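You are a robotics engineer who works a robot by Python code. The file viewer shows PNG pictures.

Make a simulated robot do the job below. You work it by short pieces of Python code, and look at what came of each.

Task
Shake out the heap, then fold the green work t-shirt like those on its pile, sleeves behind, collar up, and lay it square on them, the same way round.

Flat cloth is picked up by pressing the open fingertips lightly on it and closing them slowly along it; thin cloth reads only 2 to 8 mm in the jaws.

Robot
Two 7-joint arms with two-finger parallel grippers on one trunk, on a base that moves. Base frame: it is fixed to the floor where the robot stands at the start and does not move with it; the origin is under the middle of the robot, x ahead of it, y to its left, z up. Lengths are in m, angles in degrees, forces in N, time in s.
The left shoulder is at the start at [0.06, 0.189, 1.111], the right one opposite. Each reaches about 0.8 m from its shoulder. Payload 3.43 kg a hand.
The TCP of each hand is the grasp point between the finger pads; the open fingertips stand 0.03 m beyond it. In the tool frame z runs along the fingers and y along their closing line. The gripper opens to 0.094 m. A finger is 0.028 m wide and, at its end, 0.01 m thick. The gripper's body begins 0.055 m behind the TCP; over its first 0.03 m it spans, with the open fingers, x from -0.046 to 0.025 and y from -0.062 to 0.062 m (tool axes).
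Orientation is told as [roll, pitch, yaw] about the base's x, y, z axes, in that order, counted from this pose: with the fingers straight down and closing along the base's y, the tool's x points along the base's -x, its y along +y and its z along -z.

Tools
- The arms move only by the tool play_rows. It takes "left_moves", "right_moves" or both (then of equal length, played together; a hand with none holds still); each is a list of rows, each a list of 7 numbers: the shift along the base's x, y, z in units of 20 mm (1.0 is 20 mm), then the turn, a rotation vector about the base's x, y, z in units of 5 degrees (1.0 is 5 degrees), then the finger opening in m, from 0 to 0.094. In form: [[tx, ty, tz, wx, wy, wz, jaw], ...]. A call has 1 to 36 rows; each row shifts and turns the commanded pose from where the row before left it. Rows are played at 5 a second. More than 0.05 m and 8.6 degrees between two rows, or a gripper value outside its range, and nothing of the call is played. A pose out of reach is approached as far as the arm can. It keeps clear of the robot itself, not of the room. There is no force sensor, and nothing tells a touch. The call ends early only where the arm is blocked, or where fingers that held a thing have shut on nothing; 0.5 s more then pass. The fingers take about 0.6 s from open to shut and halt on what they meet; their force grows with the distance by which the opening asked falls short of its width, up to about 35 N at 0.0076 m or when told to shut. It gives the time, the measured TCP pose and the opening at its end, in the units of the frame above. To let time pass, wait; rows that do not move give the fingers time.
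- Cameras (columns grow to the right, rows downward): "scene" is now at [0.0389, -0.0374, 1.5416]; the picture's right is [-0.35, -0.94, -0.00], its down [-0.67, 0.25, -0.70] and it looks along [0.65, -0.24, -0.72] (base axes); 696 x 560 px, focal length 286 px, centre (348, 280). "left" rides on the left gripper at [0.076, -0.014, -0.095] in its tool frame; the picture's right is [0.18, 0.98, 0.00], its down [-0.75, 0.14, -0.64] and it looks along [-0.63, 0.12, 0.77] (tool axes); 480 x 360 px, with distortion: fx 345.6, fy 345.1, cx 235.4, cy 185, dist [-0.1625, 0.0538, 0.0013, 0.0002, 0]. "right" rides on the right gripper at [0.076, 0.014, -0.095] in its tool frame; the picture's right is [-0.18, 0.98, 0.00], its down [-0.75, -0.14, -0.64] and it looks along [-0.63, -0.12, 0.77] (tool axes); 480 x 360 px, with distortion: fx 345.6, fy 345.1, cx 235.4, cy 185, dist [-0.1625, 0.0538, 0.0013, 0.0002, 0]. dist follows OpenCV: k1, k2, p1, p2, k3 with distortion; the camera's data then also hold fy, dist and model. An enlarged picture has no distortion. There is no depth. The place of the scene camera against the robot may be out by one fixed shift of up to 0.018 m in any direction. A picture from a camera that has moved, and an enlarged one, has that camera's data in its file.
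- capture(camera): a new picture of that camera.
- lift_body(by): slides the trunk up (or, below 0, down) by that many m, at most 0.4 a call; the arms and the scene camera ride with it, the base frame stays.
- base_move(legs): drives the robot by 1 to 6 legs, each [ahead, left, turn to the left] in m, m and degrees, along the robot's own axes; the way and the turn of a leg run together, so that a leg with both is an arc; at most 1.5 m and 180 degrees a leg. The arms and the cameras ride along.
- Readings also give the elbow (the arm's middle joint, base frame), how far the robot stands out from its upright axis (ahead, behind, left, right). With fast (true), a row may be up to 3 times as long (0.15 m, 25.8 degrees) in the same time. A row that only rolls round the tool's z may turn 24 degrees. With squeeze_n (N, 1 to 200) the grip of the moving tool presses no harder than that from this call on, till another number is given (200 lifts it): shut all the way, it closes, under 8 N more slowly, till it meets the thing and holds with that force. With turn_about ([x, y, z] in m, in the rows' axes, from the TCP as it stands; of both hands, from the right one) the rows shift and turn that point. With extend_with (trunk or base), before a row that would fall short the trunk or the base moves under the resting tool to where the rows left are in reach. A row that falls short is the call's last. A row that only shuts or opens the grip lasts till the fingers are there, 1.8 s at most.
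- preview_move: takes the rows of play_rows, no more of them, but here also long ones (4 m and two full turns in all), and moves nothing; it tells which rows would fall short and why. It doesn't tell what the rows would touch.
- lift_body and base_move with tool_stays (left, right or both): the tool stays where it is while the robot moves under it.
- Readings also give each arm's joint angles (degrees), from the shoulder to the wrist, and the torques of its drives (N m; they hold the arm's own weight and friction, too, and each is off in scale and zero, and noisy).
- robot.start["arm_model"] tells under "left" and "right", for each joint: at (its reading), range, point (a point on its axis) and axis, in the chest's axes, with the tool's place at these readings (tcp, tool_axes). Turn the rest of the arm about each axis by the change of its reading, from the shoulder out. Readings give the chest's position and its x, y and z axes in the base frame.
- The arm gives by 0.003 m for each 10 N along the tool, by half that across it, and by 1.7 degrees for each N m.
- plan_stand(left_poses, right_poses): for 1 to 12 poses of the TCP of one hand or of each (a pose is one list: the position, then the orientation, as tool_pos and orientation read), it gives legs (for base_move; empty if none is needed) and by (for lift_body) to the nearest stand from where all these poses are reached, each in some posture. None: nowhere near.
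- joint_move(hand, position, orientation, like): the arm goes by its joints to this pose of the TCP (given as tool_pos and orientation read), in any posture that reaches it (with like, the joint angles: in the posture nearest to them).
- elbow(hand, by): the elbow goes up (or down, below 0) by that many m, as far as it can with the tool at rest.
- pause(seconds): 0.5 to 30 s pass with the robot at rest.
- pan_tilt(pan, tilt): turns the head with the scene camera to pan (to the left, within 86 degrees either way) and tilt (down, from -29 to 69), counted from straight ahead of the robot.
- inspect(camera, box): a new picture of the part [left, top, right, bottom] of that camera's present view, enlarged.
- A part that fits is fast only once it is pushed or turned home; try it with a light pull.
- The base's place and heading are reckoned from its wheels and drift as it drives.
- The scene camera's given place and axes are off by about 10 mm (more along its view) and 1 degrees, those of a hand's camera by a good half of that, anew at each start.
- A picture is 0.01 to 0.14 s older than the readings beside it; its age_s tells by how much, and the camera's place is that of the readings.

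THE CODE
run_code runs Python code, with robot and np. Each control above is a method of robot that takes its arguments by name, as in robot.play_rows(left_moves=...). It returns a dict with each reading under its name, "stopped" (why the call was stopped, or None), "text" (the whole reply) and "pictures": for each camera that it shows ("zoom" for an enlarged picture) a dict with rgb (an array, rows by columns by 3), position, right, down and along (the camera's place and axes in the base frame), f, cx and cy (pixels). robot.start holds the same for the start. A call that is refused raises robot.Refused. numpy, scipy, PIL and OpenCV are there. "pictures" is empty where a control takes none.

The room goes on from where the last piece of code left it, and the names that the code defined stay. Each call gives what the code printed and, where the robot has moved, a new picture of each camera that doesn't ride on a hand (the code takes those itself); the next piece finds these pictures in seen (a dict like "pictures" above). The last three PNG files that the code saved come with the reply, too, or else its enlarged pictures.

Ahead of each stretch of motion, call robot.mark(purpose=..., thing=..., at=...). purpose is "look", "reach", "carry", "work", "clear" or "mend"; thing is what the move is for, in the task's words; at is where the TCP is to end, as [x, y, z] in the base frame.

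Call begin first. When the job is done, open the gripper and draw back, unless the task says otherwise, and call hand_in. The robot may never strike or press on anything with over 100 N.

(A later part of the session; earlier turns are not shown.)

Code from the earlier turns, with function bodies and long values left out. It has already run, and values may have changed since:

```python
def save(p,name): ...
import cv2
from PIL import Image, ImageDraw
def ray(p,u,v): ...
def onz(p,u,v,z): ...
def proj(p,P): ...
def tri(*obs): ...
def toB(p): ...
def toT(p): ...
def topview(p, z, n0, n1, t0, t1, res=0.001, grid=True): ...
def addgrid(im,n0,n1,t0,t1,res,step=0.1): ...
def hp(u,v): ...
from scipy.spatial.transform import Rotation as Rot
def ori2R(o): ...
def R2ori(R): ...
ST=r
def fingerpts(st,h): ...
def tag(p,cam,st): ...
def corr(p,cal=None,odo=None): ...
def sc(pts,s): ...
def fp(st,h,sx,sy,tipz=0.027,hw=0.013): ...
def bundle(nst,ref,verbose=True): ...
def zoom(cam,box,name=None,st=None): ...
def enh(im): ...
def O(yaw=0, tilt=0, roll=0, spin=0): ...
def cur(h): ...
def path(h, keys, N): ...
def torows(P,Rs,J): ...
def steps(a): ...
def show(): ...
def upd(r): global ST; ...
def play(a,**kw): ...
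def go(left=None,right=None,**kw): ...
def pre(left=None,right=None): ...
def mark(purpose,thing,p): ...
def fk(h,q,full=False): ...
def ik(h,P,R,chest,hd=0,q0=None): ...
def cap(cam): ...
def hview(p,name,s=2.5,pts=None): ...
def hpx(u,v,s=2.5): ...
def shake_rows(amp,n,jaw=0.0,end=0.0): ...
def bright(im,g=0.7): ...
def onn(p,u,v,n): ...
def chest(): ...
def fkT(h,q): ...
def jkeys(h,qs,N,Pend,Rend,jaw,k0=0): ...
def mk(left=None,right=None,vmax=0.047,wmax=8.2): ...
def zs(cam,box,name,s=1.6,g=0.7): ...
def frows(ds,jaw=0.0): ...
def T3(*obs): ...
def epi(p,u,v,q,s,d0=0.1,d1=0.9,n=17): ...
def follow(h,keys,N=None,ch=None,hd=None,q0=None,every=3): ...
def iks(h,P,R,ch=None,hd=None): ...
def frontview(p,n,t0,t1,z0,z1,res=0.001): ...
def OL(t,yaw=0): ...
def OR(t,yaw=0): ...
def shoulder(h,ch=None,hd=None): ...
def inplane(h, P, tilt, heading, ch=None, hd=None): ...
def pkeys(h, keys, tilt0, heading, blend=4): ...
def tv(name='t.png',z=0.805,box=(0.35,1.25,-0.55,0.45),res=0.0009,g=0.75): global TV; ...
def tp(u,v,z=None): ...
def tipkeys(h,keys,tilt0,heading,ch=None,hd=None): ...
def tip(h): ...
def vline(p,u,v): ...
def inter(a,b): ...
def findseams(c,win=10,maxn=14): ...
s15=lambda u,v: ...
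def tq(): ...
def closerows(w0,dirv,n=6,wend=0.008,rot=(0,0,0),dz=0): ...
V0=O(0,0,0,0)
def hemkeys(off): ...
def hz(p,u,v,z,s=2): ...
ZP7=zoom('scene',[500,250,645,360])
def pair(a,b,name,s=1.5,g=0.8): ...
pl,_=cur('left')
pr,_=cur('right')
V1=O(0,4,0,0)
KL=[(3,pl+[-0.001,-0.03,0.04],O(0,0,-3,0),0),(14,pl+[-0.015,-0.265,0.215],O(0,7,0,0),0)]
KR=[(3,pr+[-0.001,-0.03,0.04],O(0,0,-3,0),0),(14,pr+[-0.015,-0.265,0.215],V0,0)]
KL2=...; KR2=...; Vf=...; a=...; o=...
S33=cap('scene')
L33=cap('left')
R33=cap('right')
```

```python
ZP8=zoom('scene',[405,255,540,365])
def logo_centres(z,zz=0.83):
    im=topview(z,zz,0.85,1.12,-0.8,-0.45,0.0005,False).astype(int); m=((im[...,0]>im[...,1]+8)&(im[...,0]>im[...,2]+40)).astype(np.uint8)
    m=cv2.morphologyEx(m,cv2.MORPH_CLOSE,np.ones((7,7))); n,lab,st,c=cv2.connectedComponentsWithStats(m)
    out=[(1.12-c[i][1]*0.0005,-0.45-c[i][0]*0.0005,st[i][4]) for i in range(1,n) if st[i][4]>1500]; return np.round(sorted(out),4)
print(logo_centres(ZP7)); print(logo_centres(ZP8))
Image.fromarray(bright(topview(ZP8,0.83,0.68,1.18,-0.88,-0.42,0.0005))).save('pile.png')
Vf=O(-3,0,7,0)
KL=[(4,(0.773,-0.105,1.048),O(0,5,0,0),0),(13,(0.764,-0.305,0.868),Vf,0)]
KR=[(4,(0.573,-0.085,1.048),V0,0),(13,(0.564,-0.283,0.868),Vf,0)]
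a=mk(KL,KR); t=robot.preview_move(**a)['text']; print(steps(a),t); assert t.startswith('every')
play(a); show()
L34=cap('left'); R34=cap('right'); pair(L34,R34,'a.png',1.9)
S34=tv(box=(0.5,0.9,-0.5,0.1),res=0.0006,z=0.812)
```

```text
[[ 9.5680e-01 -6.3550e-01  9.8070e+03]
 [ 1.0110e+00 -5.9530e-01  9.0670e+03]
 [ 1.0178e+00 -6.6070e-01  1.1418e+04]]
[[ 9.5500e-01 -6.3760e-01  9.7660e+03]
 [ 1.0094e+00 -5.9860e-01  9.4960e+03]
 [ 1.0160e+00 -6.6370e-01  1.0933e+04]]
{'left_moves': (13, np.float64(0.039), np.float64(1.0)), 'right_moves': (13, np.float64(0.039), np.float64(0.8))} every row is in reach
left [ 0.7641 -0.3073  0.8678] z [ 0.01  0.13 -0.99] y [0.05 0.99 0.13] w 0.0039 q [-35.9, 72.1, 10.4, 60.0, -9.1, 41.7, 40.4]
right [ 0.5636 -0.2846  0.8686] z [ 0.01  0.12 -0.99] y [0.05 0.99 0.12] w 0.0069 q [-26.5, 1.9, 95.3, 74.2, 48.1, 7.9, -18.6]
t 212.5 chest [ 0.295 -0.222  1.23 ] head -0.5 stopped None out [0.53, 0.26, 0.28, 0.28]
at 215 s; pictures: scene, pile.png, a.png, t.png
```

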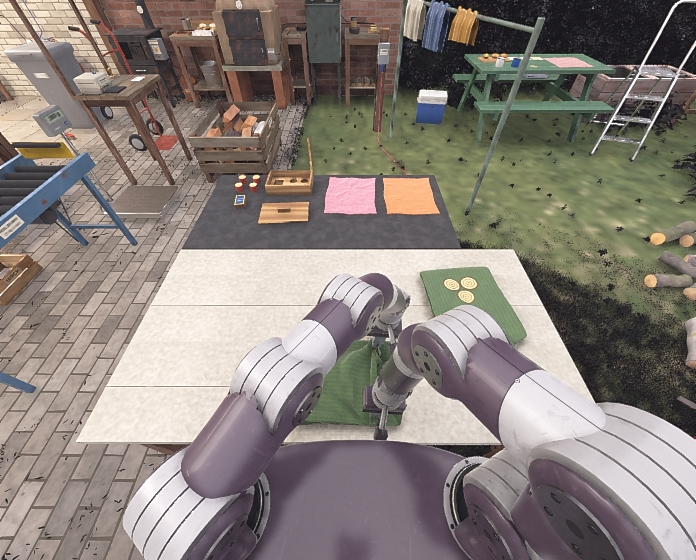

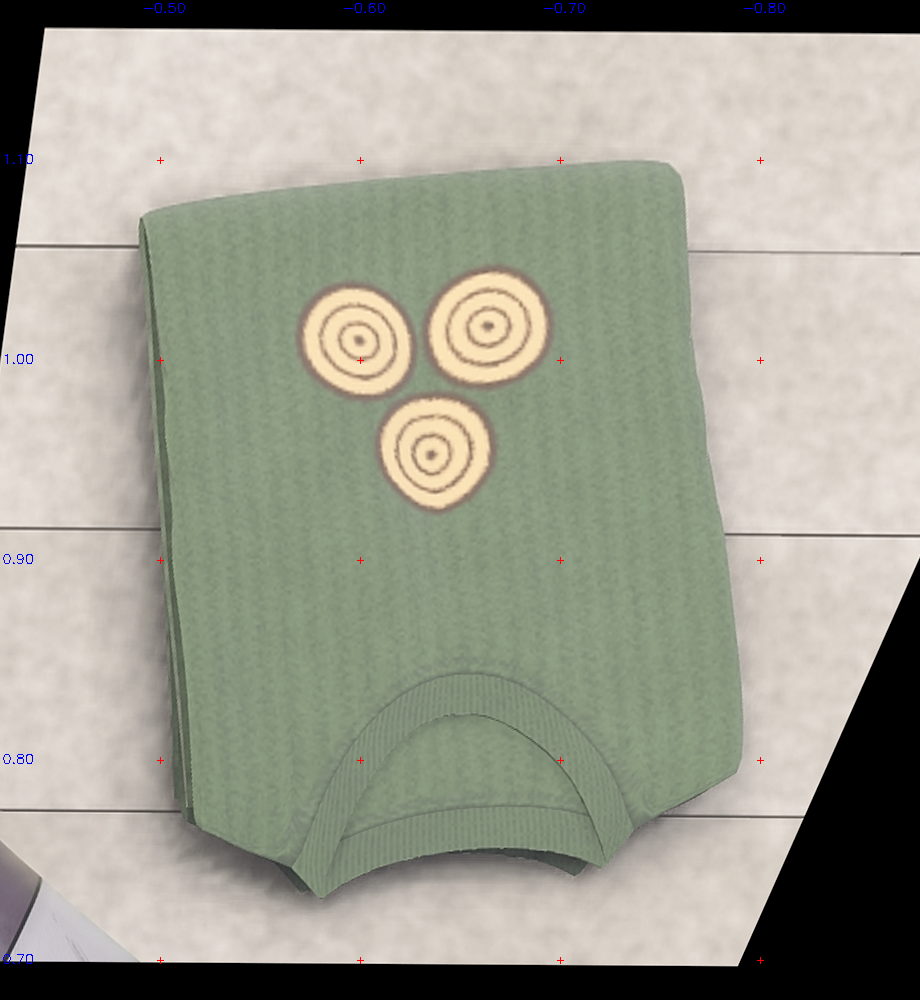

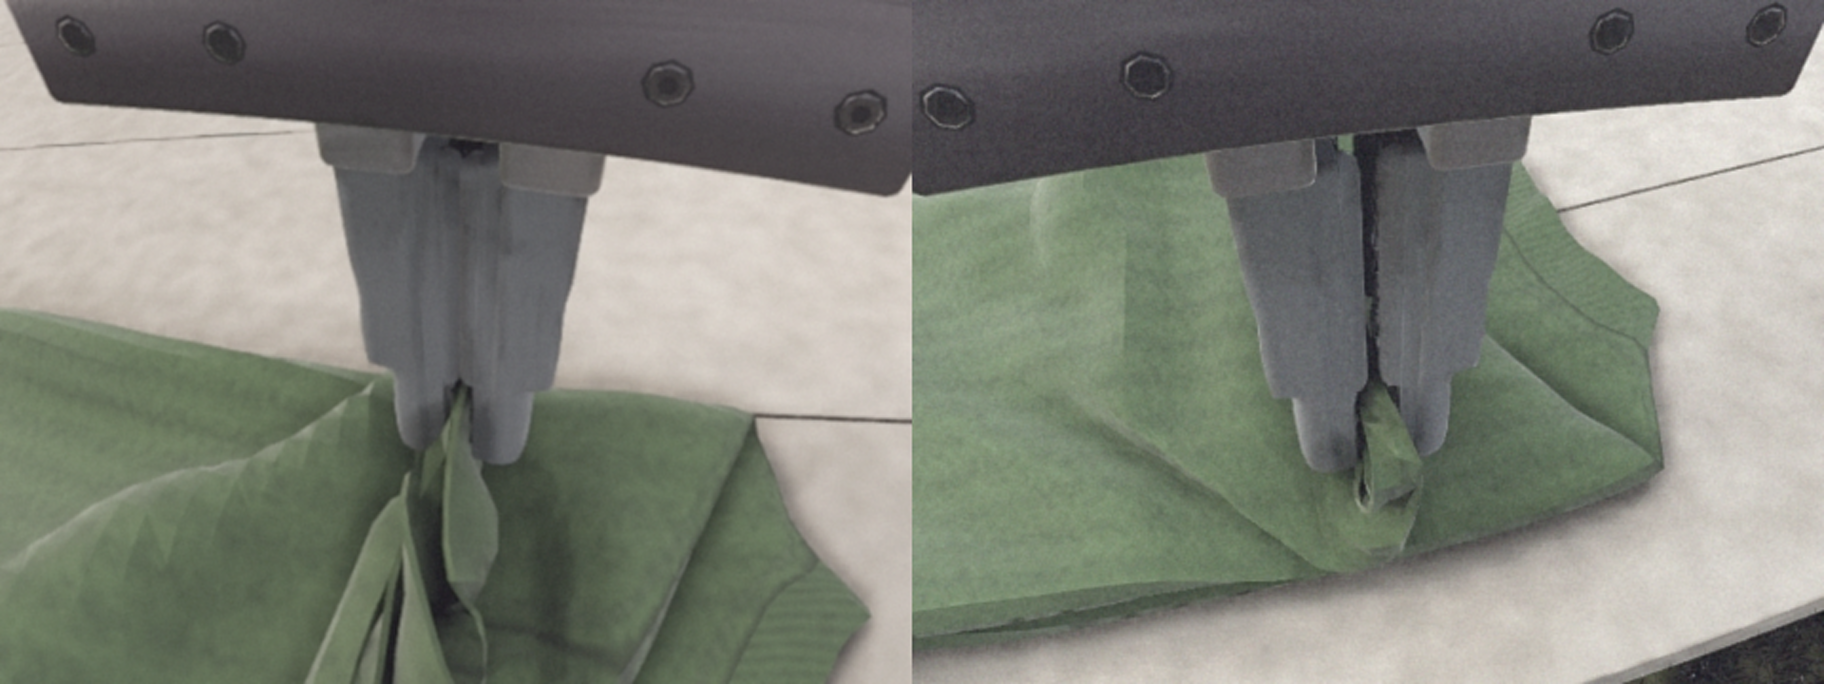

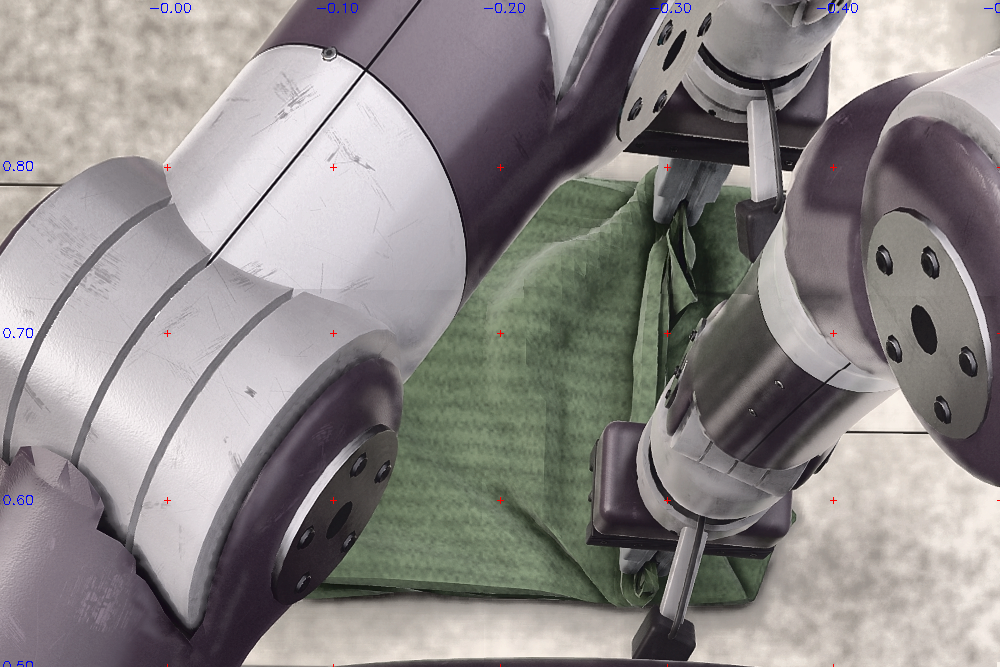

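```python
s=1.9
print('L far shoulder corner',hz(L34,755,415,0.808,s),'line',hz(L34,790,520,0.805,s),'neck base',hz(L34,820,568,0.805,s),'tip',hz(L34,870,616,0.806,s),'flap edge',hz(L34,680,585,0.812,s))
print('R near shoulder corner',hz(R34,1662-912,466,0.808,s),'neck base',hz(R34,1648-912,347,0.805,s),'tip',hz(R34,1659-912,303,0.806,s),'flap edge',hz(R34,1570-912,403,0.812,s),hz(R34,1490-912,338,0.812,s),'side',hz(R34,1400-912,560,0.806,s),hz(R34,10,645,0.806,s))
print(tip('left'),tip('right'))
```

```text
L far shoulder corner [ 0.7862 -0.3753  0.808 ] line [ 0.7574 -0.3812  0.805 ] neck base [ 0.7453 -0.3866  0.805 ] tip [ 0.7339 -0.3958  0.806 ] flap edge [ 0.7369 -0.3523  0.812 ]
R near shoulder corner [ 0.5436 -0.3487  0.808 ] neck base [ 0.5801 -0.3644  0.805 ] tip [ 0.5932 -0.375   0.806 ] flap edge [ 0.5663 -0.333   0.812 ] [ 0.5936 -0.3206  0.812 ] side [ 0.5412 -0.2794  0.806 ] [ 0.55   -0.1523  0.806 ]
[ 0.76434255 -0.30379704  0.84002083] [ 0.56379374 -0.28125024  0.84079697]
at 215 s; pictures: none, as the robot has not moved
```

```python
Vf=O(-4,0,7,0)
go([(4,(0.762,-0.341,0.853),Vf,0)],[(4,(0.567,-0.312,0.853),Vf,0)]); tq()
L35=cap('left'); R35=cap('right'); pair(L35,R35,'a.png',1.6)
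mark('reach','open end of the folded t-shirt, all layers',(0.566,-0.344,0.838))
KL=[(4,(0.760,-0.369,0.853),Vf,0.068)]; KR=[(4,(0.567,-0.344,0.853),Vf,0.072)]
a=mk(KL,KR); t=robot.preview_move(**a)['text']; print(steps(a),t); assert t.startswith('every')
play(a); tq(); show()
L36=cap('left'); R36=cap('right'); pair(L36,R36,'b.png',1.9)
```

```text
[ 0.7623 -0.3403  0.854 ] [-19.46, -8.93, -4.67] | [ 0.5673 -0.3114  0.8527] [-9.5, -9.14, -1.04]
{'left_moves': (4, np.float64(0.007), np.float64(0.1)), 'right_moves': (4, np.float64(0.008), np.float64(0.1))} every row is in reach
    [ 0.7597 -0.3684  0.8526] [-20.32, -8.95, -4.5] | [ 0.5664 -0.3444  0.8524] [-9.88, -8.62, -0.91]
left [ 0.7597 -0.3684  0.8526] z [ 0.    0.12 -0.99] y [0.07 0.99 0.12] w 0.0679 q [-41.2, 84.8, 3.2, 44.9, -6.9, 51.6, 42.3]
right [ 0.5664 -0.3444  0.8524] z [ 0.01  0.13 -0.99] y [0.07 0.99 0.13] w 0.0722 q [-11.5, 4.8, 96.4, 74.8, 73.6, 7.3, -58.4]
t 220.7 chest [ 0.295 -0.222  1.23 ] head -0.5 stopped None out [0.52, 0.26, 0.28, 0.27]
at 221 s; pictures: scene, a.png, b.png
```

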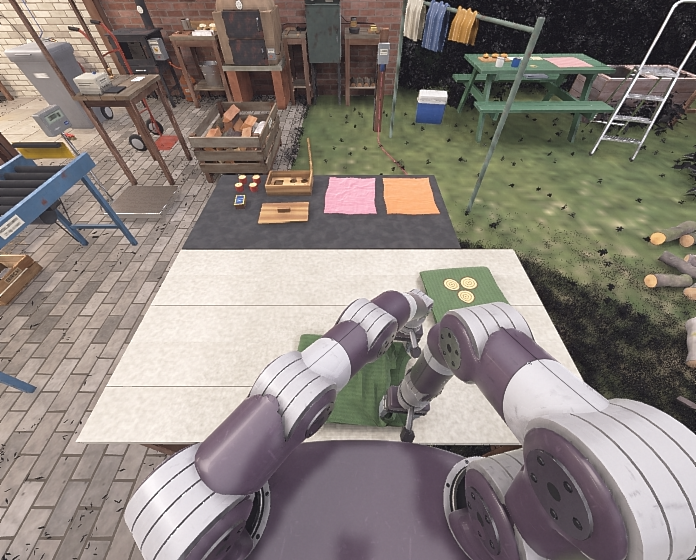

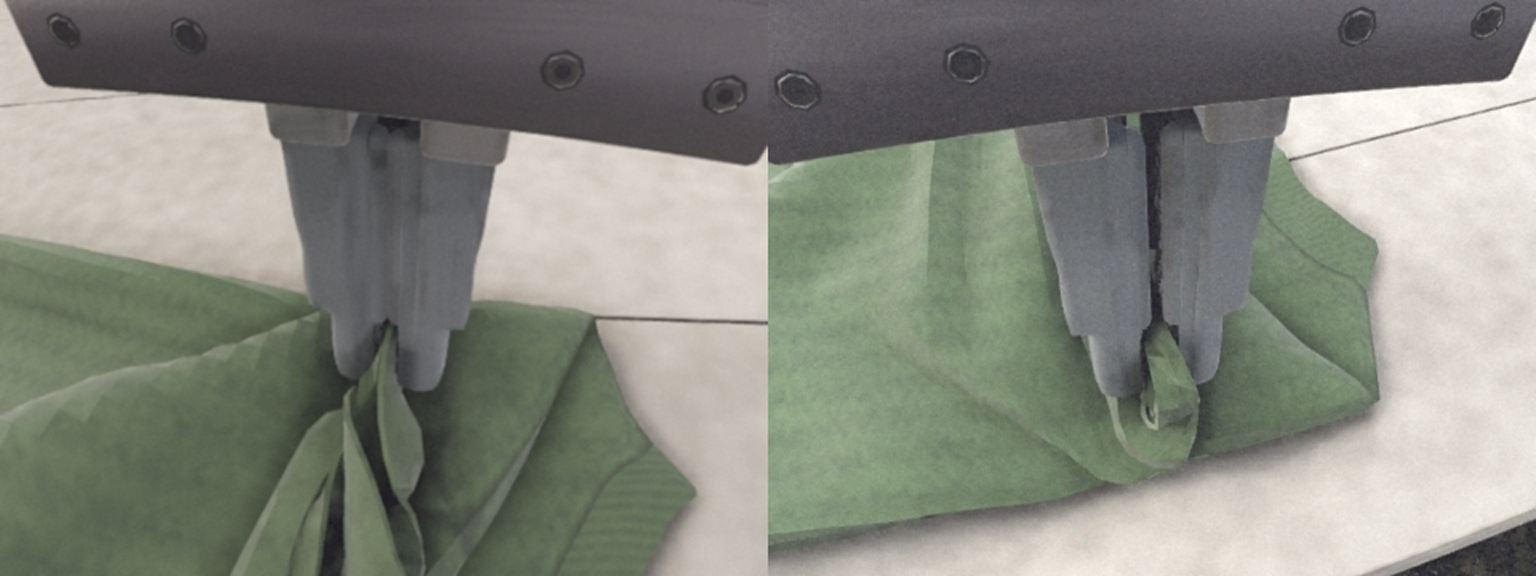

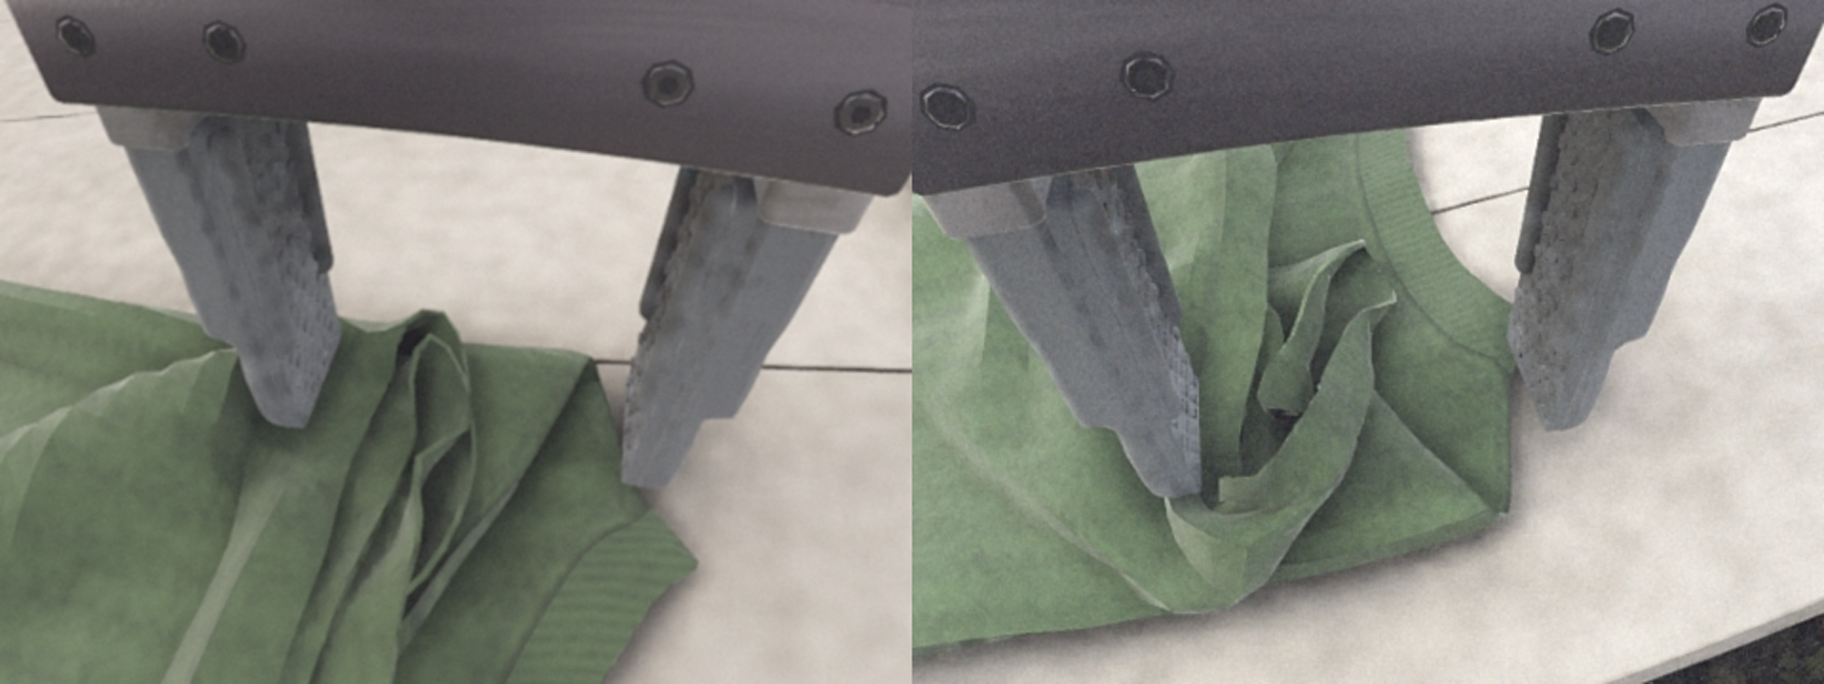

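```python
S36=tv(box=(0.5,0.9,-0.5,0.1),res=0.0006,z=0.815)
Zq=zs('scene',[280,325,430,440],'z.png',1.6)
```

```text
at 221 s; pictures: t.png, z.png
```

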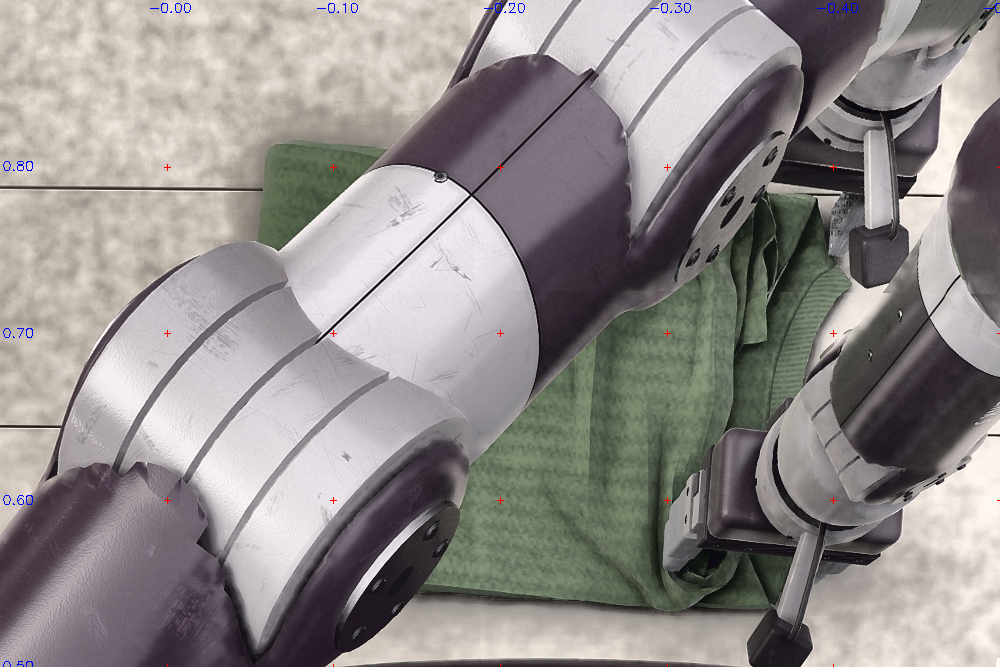

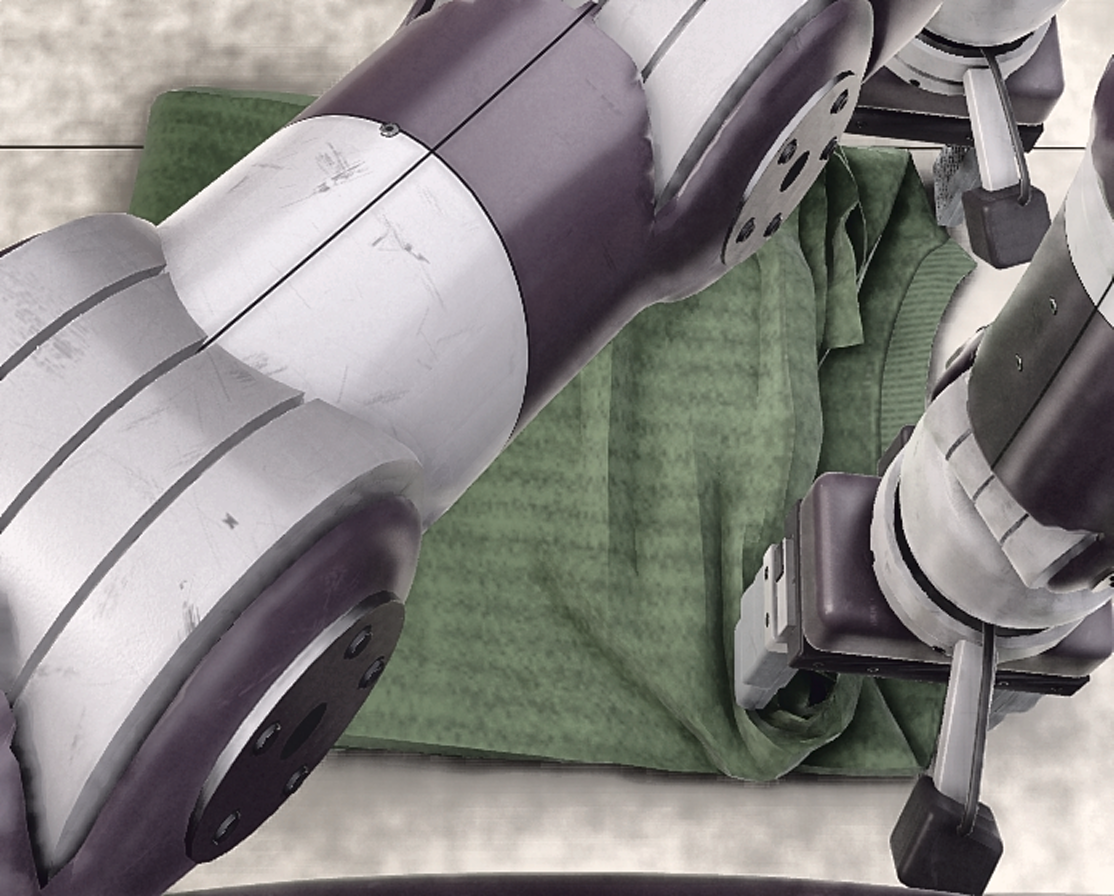

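```python
go([(3,(0.760,-0.368,0.835),Vf,0.068)],[(3,(0.566,-0.344,0.835),Vf,0.072)]); tq()
L37=cap('left'); R37=cap('right'); pair(L37,R37,'a.png',1.6)
mark('work','pinch the open end of the folded t-shirt',(0.568,-0.312,0.84))
dv=(0.07,0.998,0)
play({'left_moves':closerows(0.068,dv,n=8,wend=0.01,dz=0.003),'right_moves':closerows(0.072,dv,n=8,wend=0.01,dz=0.003)}); tq(); print(ST['left_width'],ST['right_width'])
L38=cap('left'); R38=cap('right'); pair(L38,R38,'b.png',1.9)
Zq=zs('scene',[330,325,440,440],'z.png',1.6)
```

```text
[ 0.7602 -0.3687  0.8388] [-15.42, -6.73, -3.66] | [ 0.5659 -0.3438  0.8365] [-9.73, -7.74, -0.77]
    [ 0.7629 -0.3407  0.8425] [-13.96, -5.43, -2.34] | [ 0.5683 -0.3136  0.8405] [-8.77, -6.64, -0.36]
0.0087 0.0103
at 228 s; pictures: scene, a.png, b.png, z.png
```

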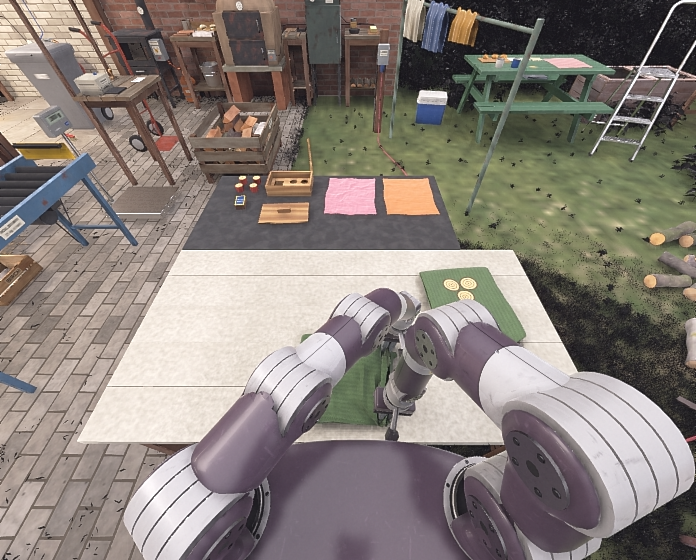

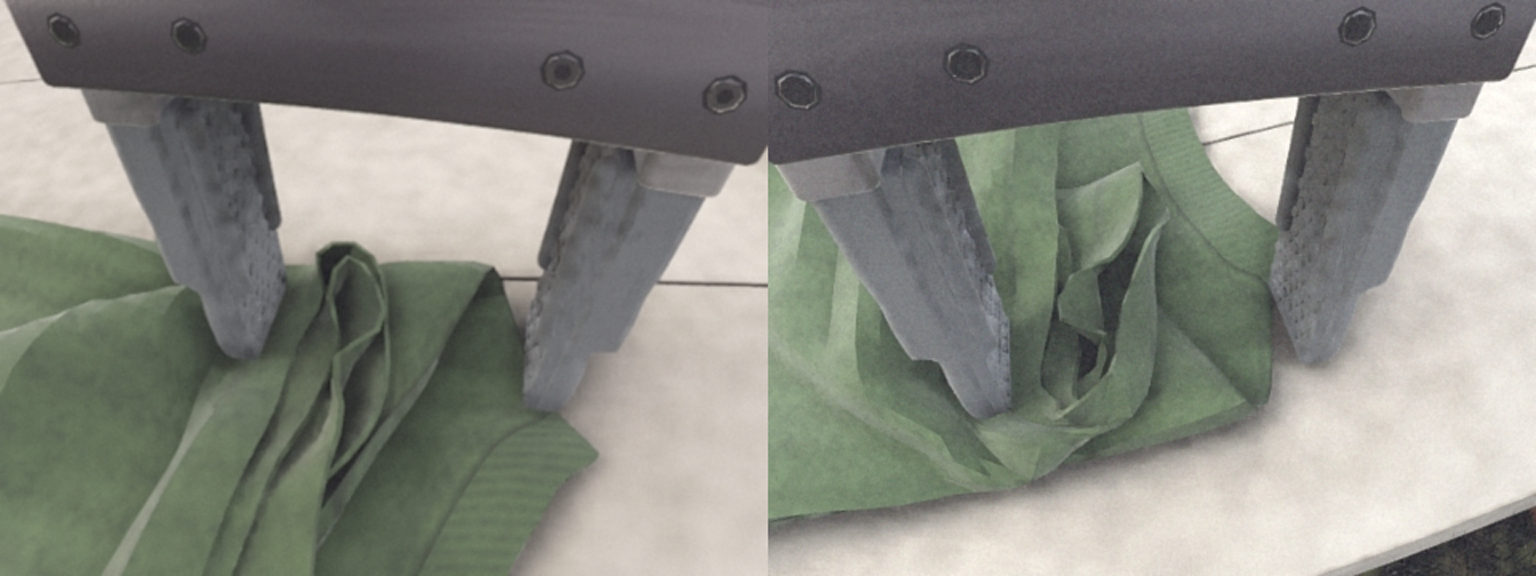

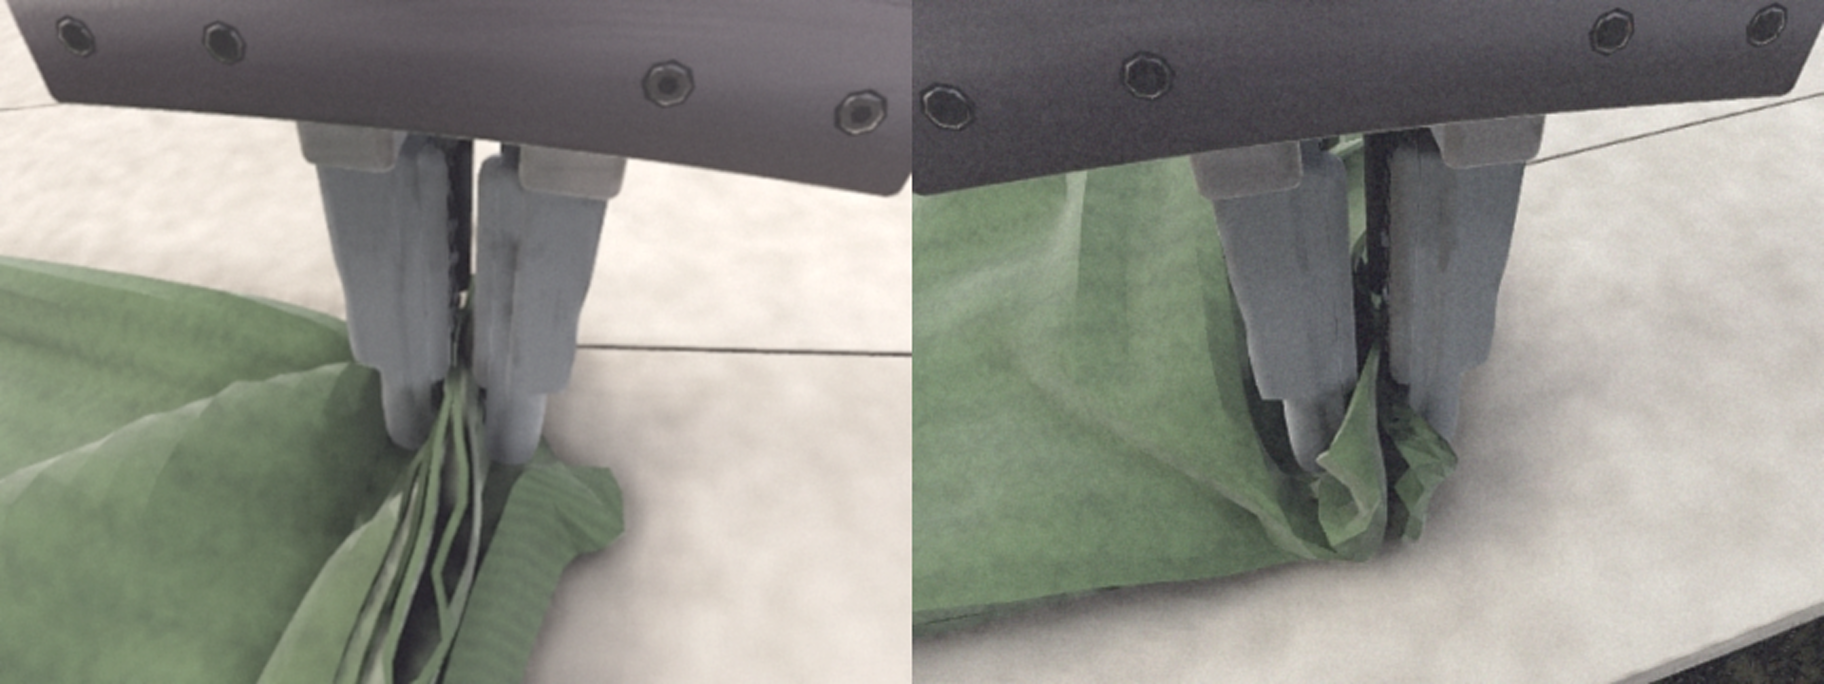

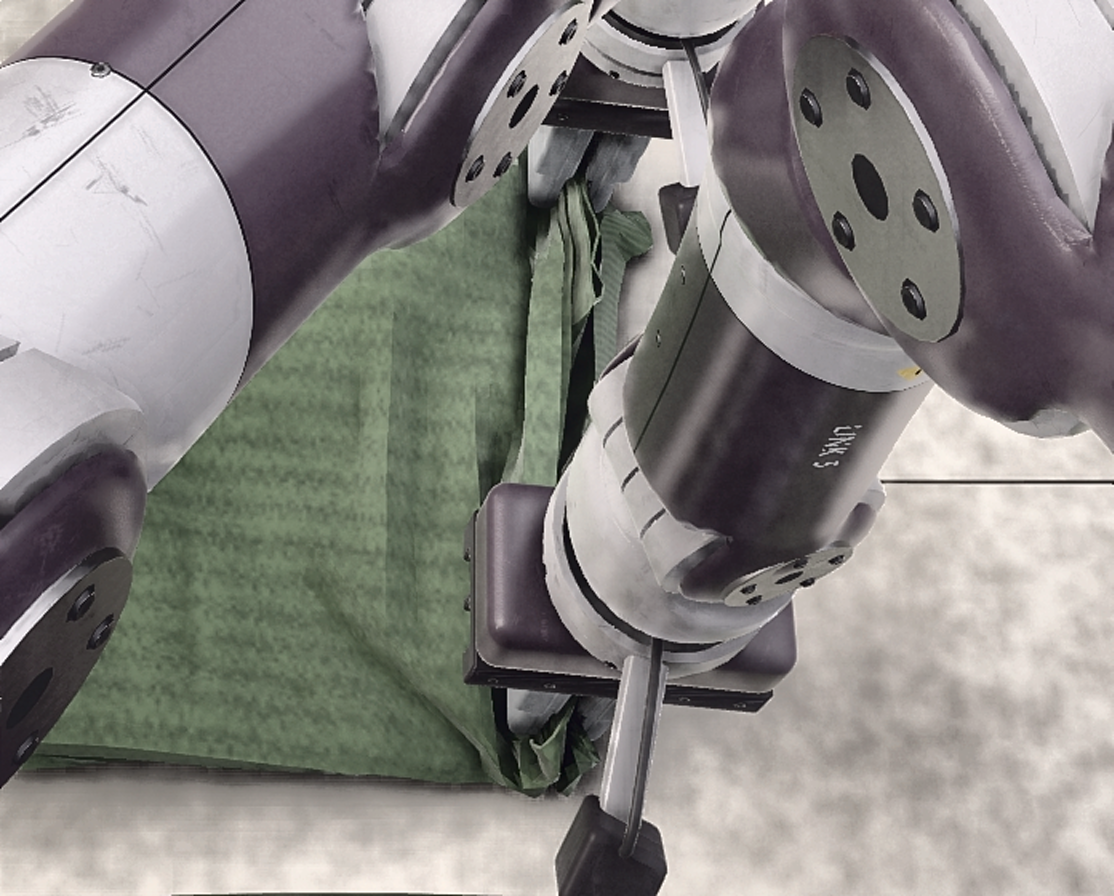

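```python
pl,_=cur('left'); pr,_=cur('right'); Vu=O(-4,0,0,0)
KL=[(5,pl+[0.003,0.055,0.075],Vu,0)]; KR=[(5,pr+[0.003,0.055,0.075],Vu,0)]
a=mk(KL,KR); t=robot.preview_move(**a)['text']; print(steps(a),t); assert t.startswith('every')
mark('carry','folded green t-shirt to its pile',(0.66,-0.10,1.15))
play(a); show()
L39=cap('left'); R39=cap('right'); pair(L39,R39,'b.png',1.9)
Zq=zs('scene',[300,325,430,440],'z.png',1.6)
```

```text
{'left_moves': (5, np.float64(0.019), np.float64(1.4)), 'right_moves': (5, np.float64(0.019), np.float64(1.4))} right hand would fall short: row 5 (row 5: the arm would meet the other arm; short by 0.014 m and 1.0 degrees; no clear posture reaches the last pose from here; it does with the base 0.0 m ahead and 0.1 to the left; it does with the tool turned by [13.0, -7.0, 0.0] degrees about the base axes; with extend_with the robot looks for a place from which the rows are in reach)
Traceback (most recent call last):
  File "code82", line 3, in <module>
    a=mk(KL,KR); t=robot.preview_move(**a)['text']; print(steps(a),t); assert t.startswith('every')
                                                                              ~~~~~~~~~~~~^^^^^^^^^
AssertionError
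at 231 s; pictures: scene
```

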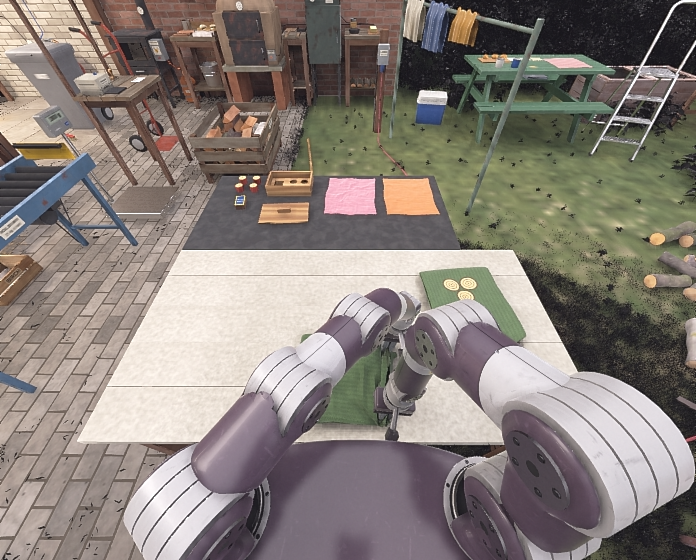

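```python
show(); print(np.round(toT(ST['left_elbow']),3),np.round(toT(ST['right_elbow']),3))
for rl,rr,tr in[(0,7,0),(-5,8,-4),(-8,10,-6)]:
    KL=[(5,pl+[0.003,0.055,0.075],O(-4,2,rl,0),0),(16,pl+[0.015,0.25,0.29],O(-4,22,rl,0),0)]; KR=[(5,pr+[0.003,0.055,0.075],O(-4,tr,rr,0),0),(16,pr+[0.015,0.25,0.29],O(-4,0,rr,0),0)]
    print(rl,rr,tr); pre(KL,KR)
```

```text
left [ 0.7629 -0.3407  0.8425] z [ 0.01  0.12 -0.99] y [0.07 0.99 0.12] w 0.0087 q [-38.7, 82.2, 6.5, 49.0, -7.9, 46.4, 40.5]
right [ 0.5683 -0.3136  0.8405] z [ 0.01  0.12 -0.99] y [0.07 0.99 0.12] w 0.0103 q [-19.3, 13.2, 91.7, 72.7, 91.9, 6.3, -68.9]
t 225.4 chest [ 0.293 -0.222  1.232] head -0.5 stopped None out [0.52, 0.26, 0.28, 0.27]
[ 0.6   -0.233  1.223] [ 0.522 -0.352  1.313]
0 7 0
{'left_moves': (16, np.float64(0.031), np.float64(1.8)), 'right_moves': (16, np.float64(0.031), np.float64(0.0))}
every row is in reach
-5 8 -4
{'left_moves': (16, np.float64(0.031), np.float64(2.4)), 'right_moves': (16, np.float64(0.031), np.float64(0.8))}
every row is in reach
-8 10 -6
{'left_moves': (16, np.float64(0.031), np.float64(3.0)), 'right_moves': (16, np.float64(0.031), np.float64(1.4))}
every row is in reach
at 234 s; pictures: scene
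```

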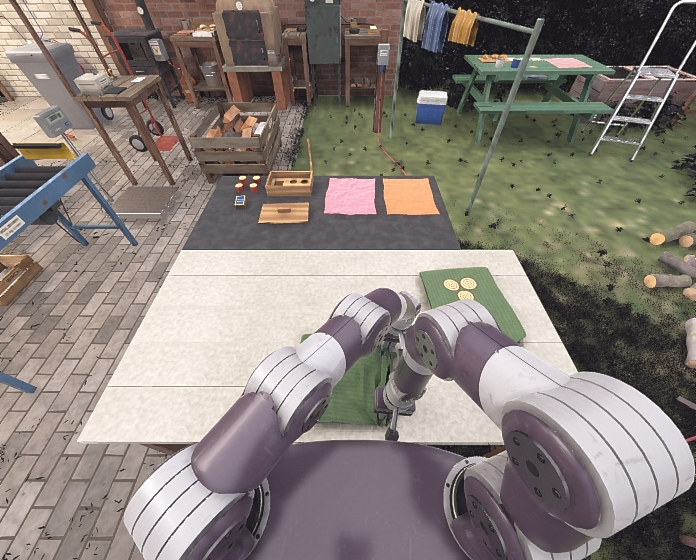

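```python
KL=[(6,pl+[0.004,0.07,0.09],O(-4,2,-5,0),0)]; KR=[(6,pr+[0.004,0.07,0.09],O(-4,-4,8,0),0)]
a=mk(KL,KR); t=robot.preview_move(**a)['text']; print(steps(a),t); assert t.startswith('every')
mark('carry','folded green t-shirt to its pile',(0.58,-0.07,1.13))
play(a); show()
L39=cap('left'); R39=cap('right'); pair(L39,R39,'b.png',1.9,0.65)
Zq=zs('scene',[290,325,430,440],'z.png',1.6)
```

```text
{'left_moves': (6, np.float64(0.019), np.float64(2.0)), 'right_moves': (6, np.float64(0.019), np.float64(0.7))} every row is in reach
left [ 0.7668 -0.2686  0.9282] z [ 0.03 -0.08 -1.  ] y [ 0.07  0.99 -0.08] w 0.0083 q [-27.9, 50.6, 24.1, 72.7, 6.7, 29.0, 18.7]
right [ 0.5728 -0.2433  0.9284] z [-0.06  0.14 -0.99] y [0.08 0.99 0.13] w 0.009 q [-31.4, 26.2, 42.6, 110.1, 89.6, 8.6, -54.4]
t 235.3 chest [ 0.295 -0.222  1.234] head -0.5 stopped None out [0.52, 0.26, 0.28, 0.28]
at 237 s; pictures: scene, b.png, z.png
```

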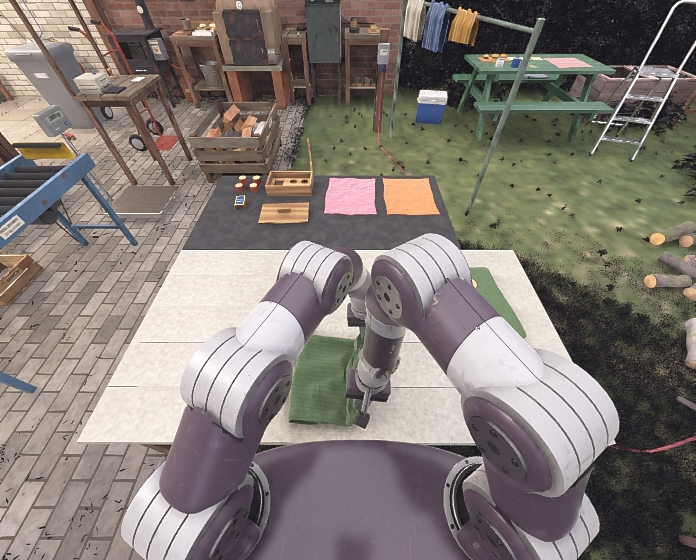

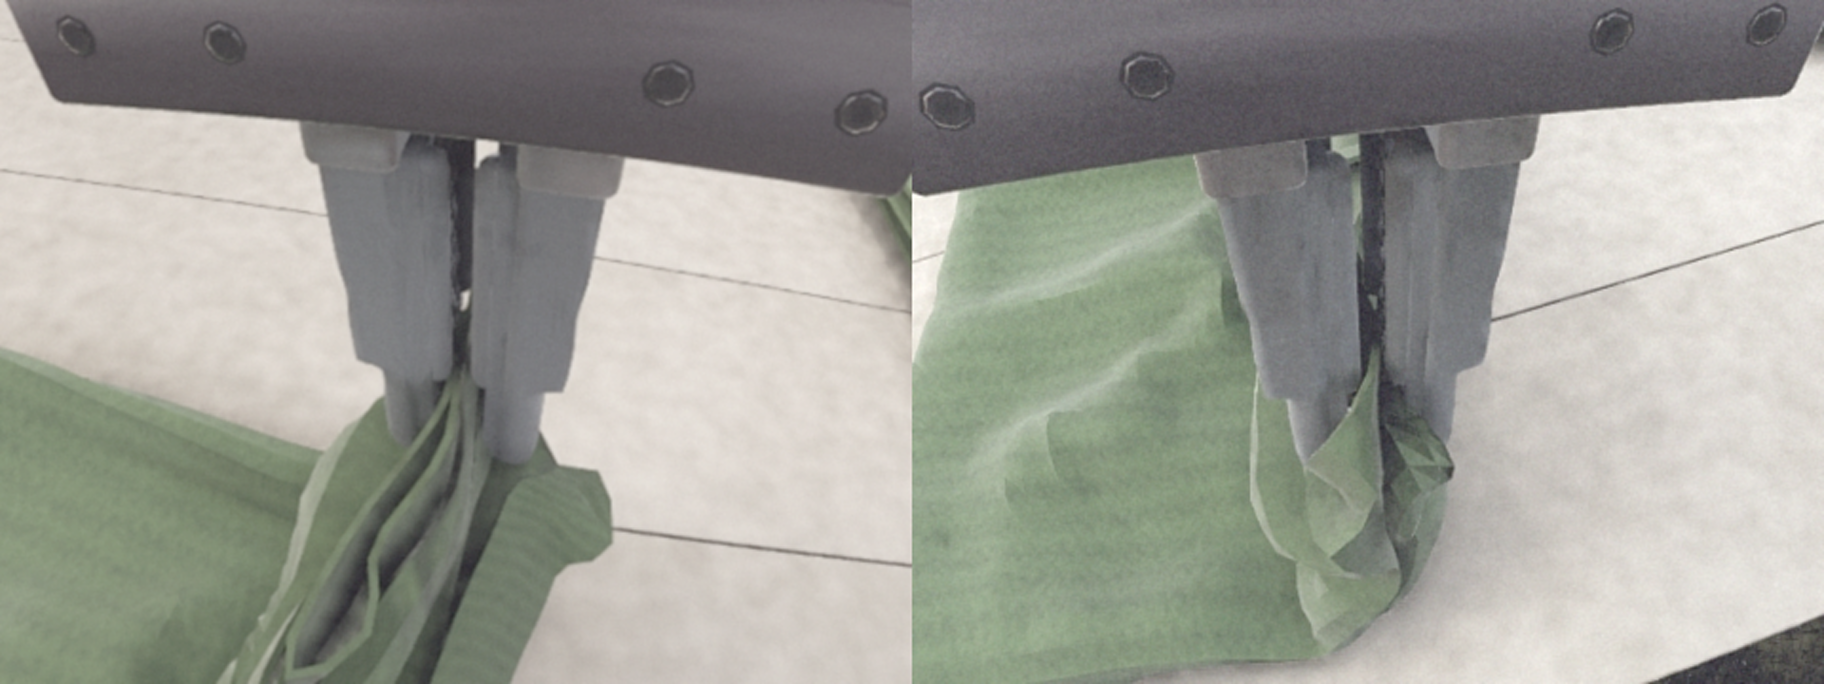

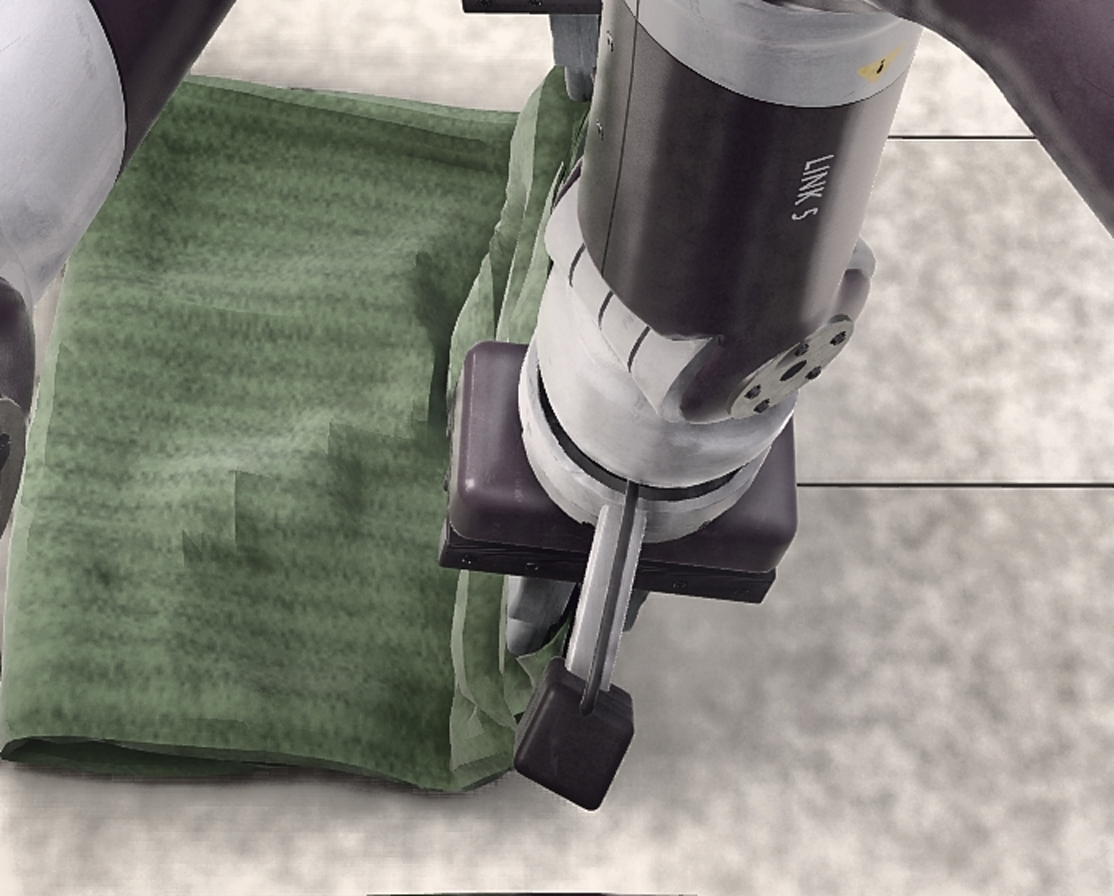

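```python
pl,_=cur('left'); pr,_=cur('right')
KL=[(8,pl+[0.012,0.145,0.135],O(-4,4,-2,0),0)]; KR=[(8,pr+[0.012,0.145,0.125],O(-4,-2,2,0),0)]
a=mk(KL,KR); t=robot.preview_move(**a)['text']; print(steps(a),t); assert t.startswith('every')
play(a); upd(robot.lift_body(by=0.13)); show()
pl,Rl=cur('left'); pr,Rr=cur('right')
c0=(pl+pr)/2; d=pl-pr; ang0=np.degrees(np.arctan2(d[1],d[0])); W=np.hypot(d[0],d[1]); print(c0,ang0,W)
c1=np.array([0.80,-0.345,1.19]); ang1=98.5; N=20; KL=[];KR=[]
for i in range(1,N+1):
    s=i/N; e=0.5*(1-np.cos(np.pi*s))*0.6+0.4*s; c=c0+(c1-c0)*e; an=ang0+(ang1-ang0)*e; u=np.array([np.cos(np.radians(an)),np.sin(np.radians(an)),0])*W/2
    dz=np.array([0,0,(d[2]+(0.016-d[2])*e)/2])
    for K,h,P,R0 in((KL,'left',c+u+dz,Rl),(KR,'right',c-u-dz,Rr)):
        R=inplane(h,P,22*e*e,-4+99.7*e); dd=Rot.from_matrix(R0@inplane(h,cur(h)[0],0,-4).T).as_rotvec()
        K.append((i,P,Rot.from_rotvec(dd*max(0,1-i/5)).as_matrix()@R,0))
follow('left',KL,every=5);follow('right',KR,every=5); pre(KL,KR)
L40=cap('left'); R40=cap('right'); pair(L40,R40,'b.png',1.6,0.65)
```

```text
{'left_moves': (8, np.float64(0.025), np.float64(0.4)), 'right_moves': (8, np.float64(0.024), np.float64(0.8))} every row is in reach
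left [ 0.7788 -0.1236  1.1926] z [ 0.07 -0.04 -1.  ] y [ 0.07  1.   -0.04] w 0.0083 q [-11.0, 26.3, 23.6, 89.7, 2.7, 36.0, 5.6]
right [ 0.5852 -0.0979  1.1823] z [-0.04  0.04 -1.  ] y [0.07 1.   0.04] w 0.009 q [-52.3, 44.6, -16.8, 121.0, 6.0, 30.8, 50.7]
t 242.1 chest [ 0.295 -0.22   1.363] head -0.5 stopped None out [0.53, 0.26, 0.27, 0.28]
[ 0.68197395 -0.11074904  1.18745   ] -7.56940320923341 0.19532007065327409
   left 5 [-13  34  20  81   0  45  28] 0.0 0.0
   left 10 [-15  33  20  81   0  40  62] 0.0 0.0
   left 15 [-21  27  24  87   0  27  98] 0.0 0.0
   left 20 [-26  24  27  91   0  16 121] 0.0 0.0
   right 5 [-43  39 -15 131   0  24  27] 0.0 0.0
   right 10 [-20  36 -14 136   0  16 -27] 0.0 0.0
   right 15 [ -2  42 -15 128   0  11 -76] 0.0 0.0
   right 20 [   4   47  -16  121    0    7 -100] 0.0 0.0
{'left_moves': (20, np.float64(0.011), np.float64(6.8)), 'right_moves': (20, np.float64(0.029), np.float64(6.9))}
every row is in reach
at 243 s; pictures: scene, b.png
```

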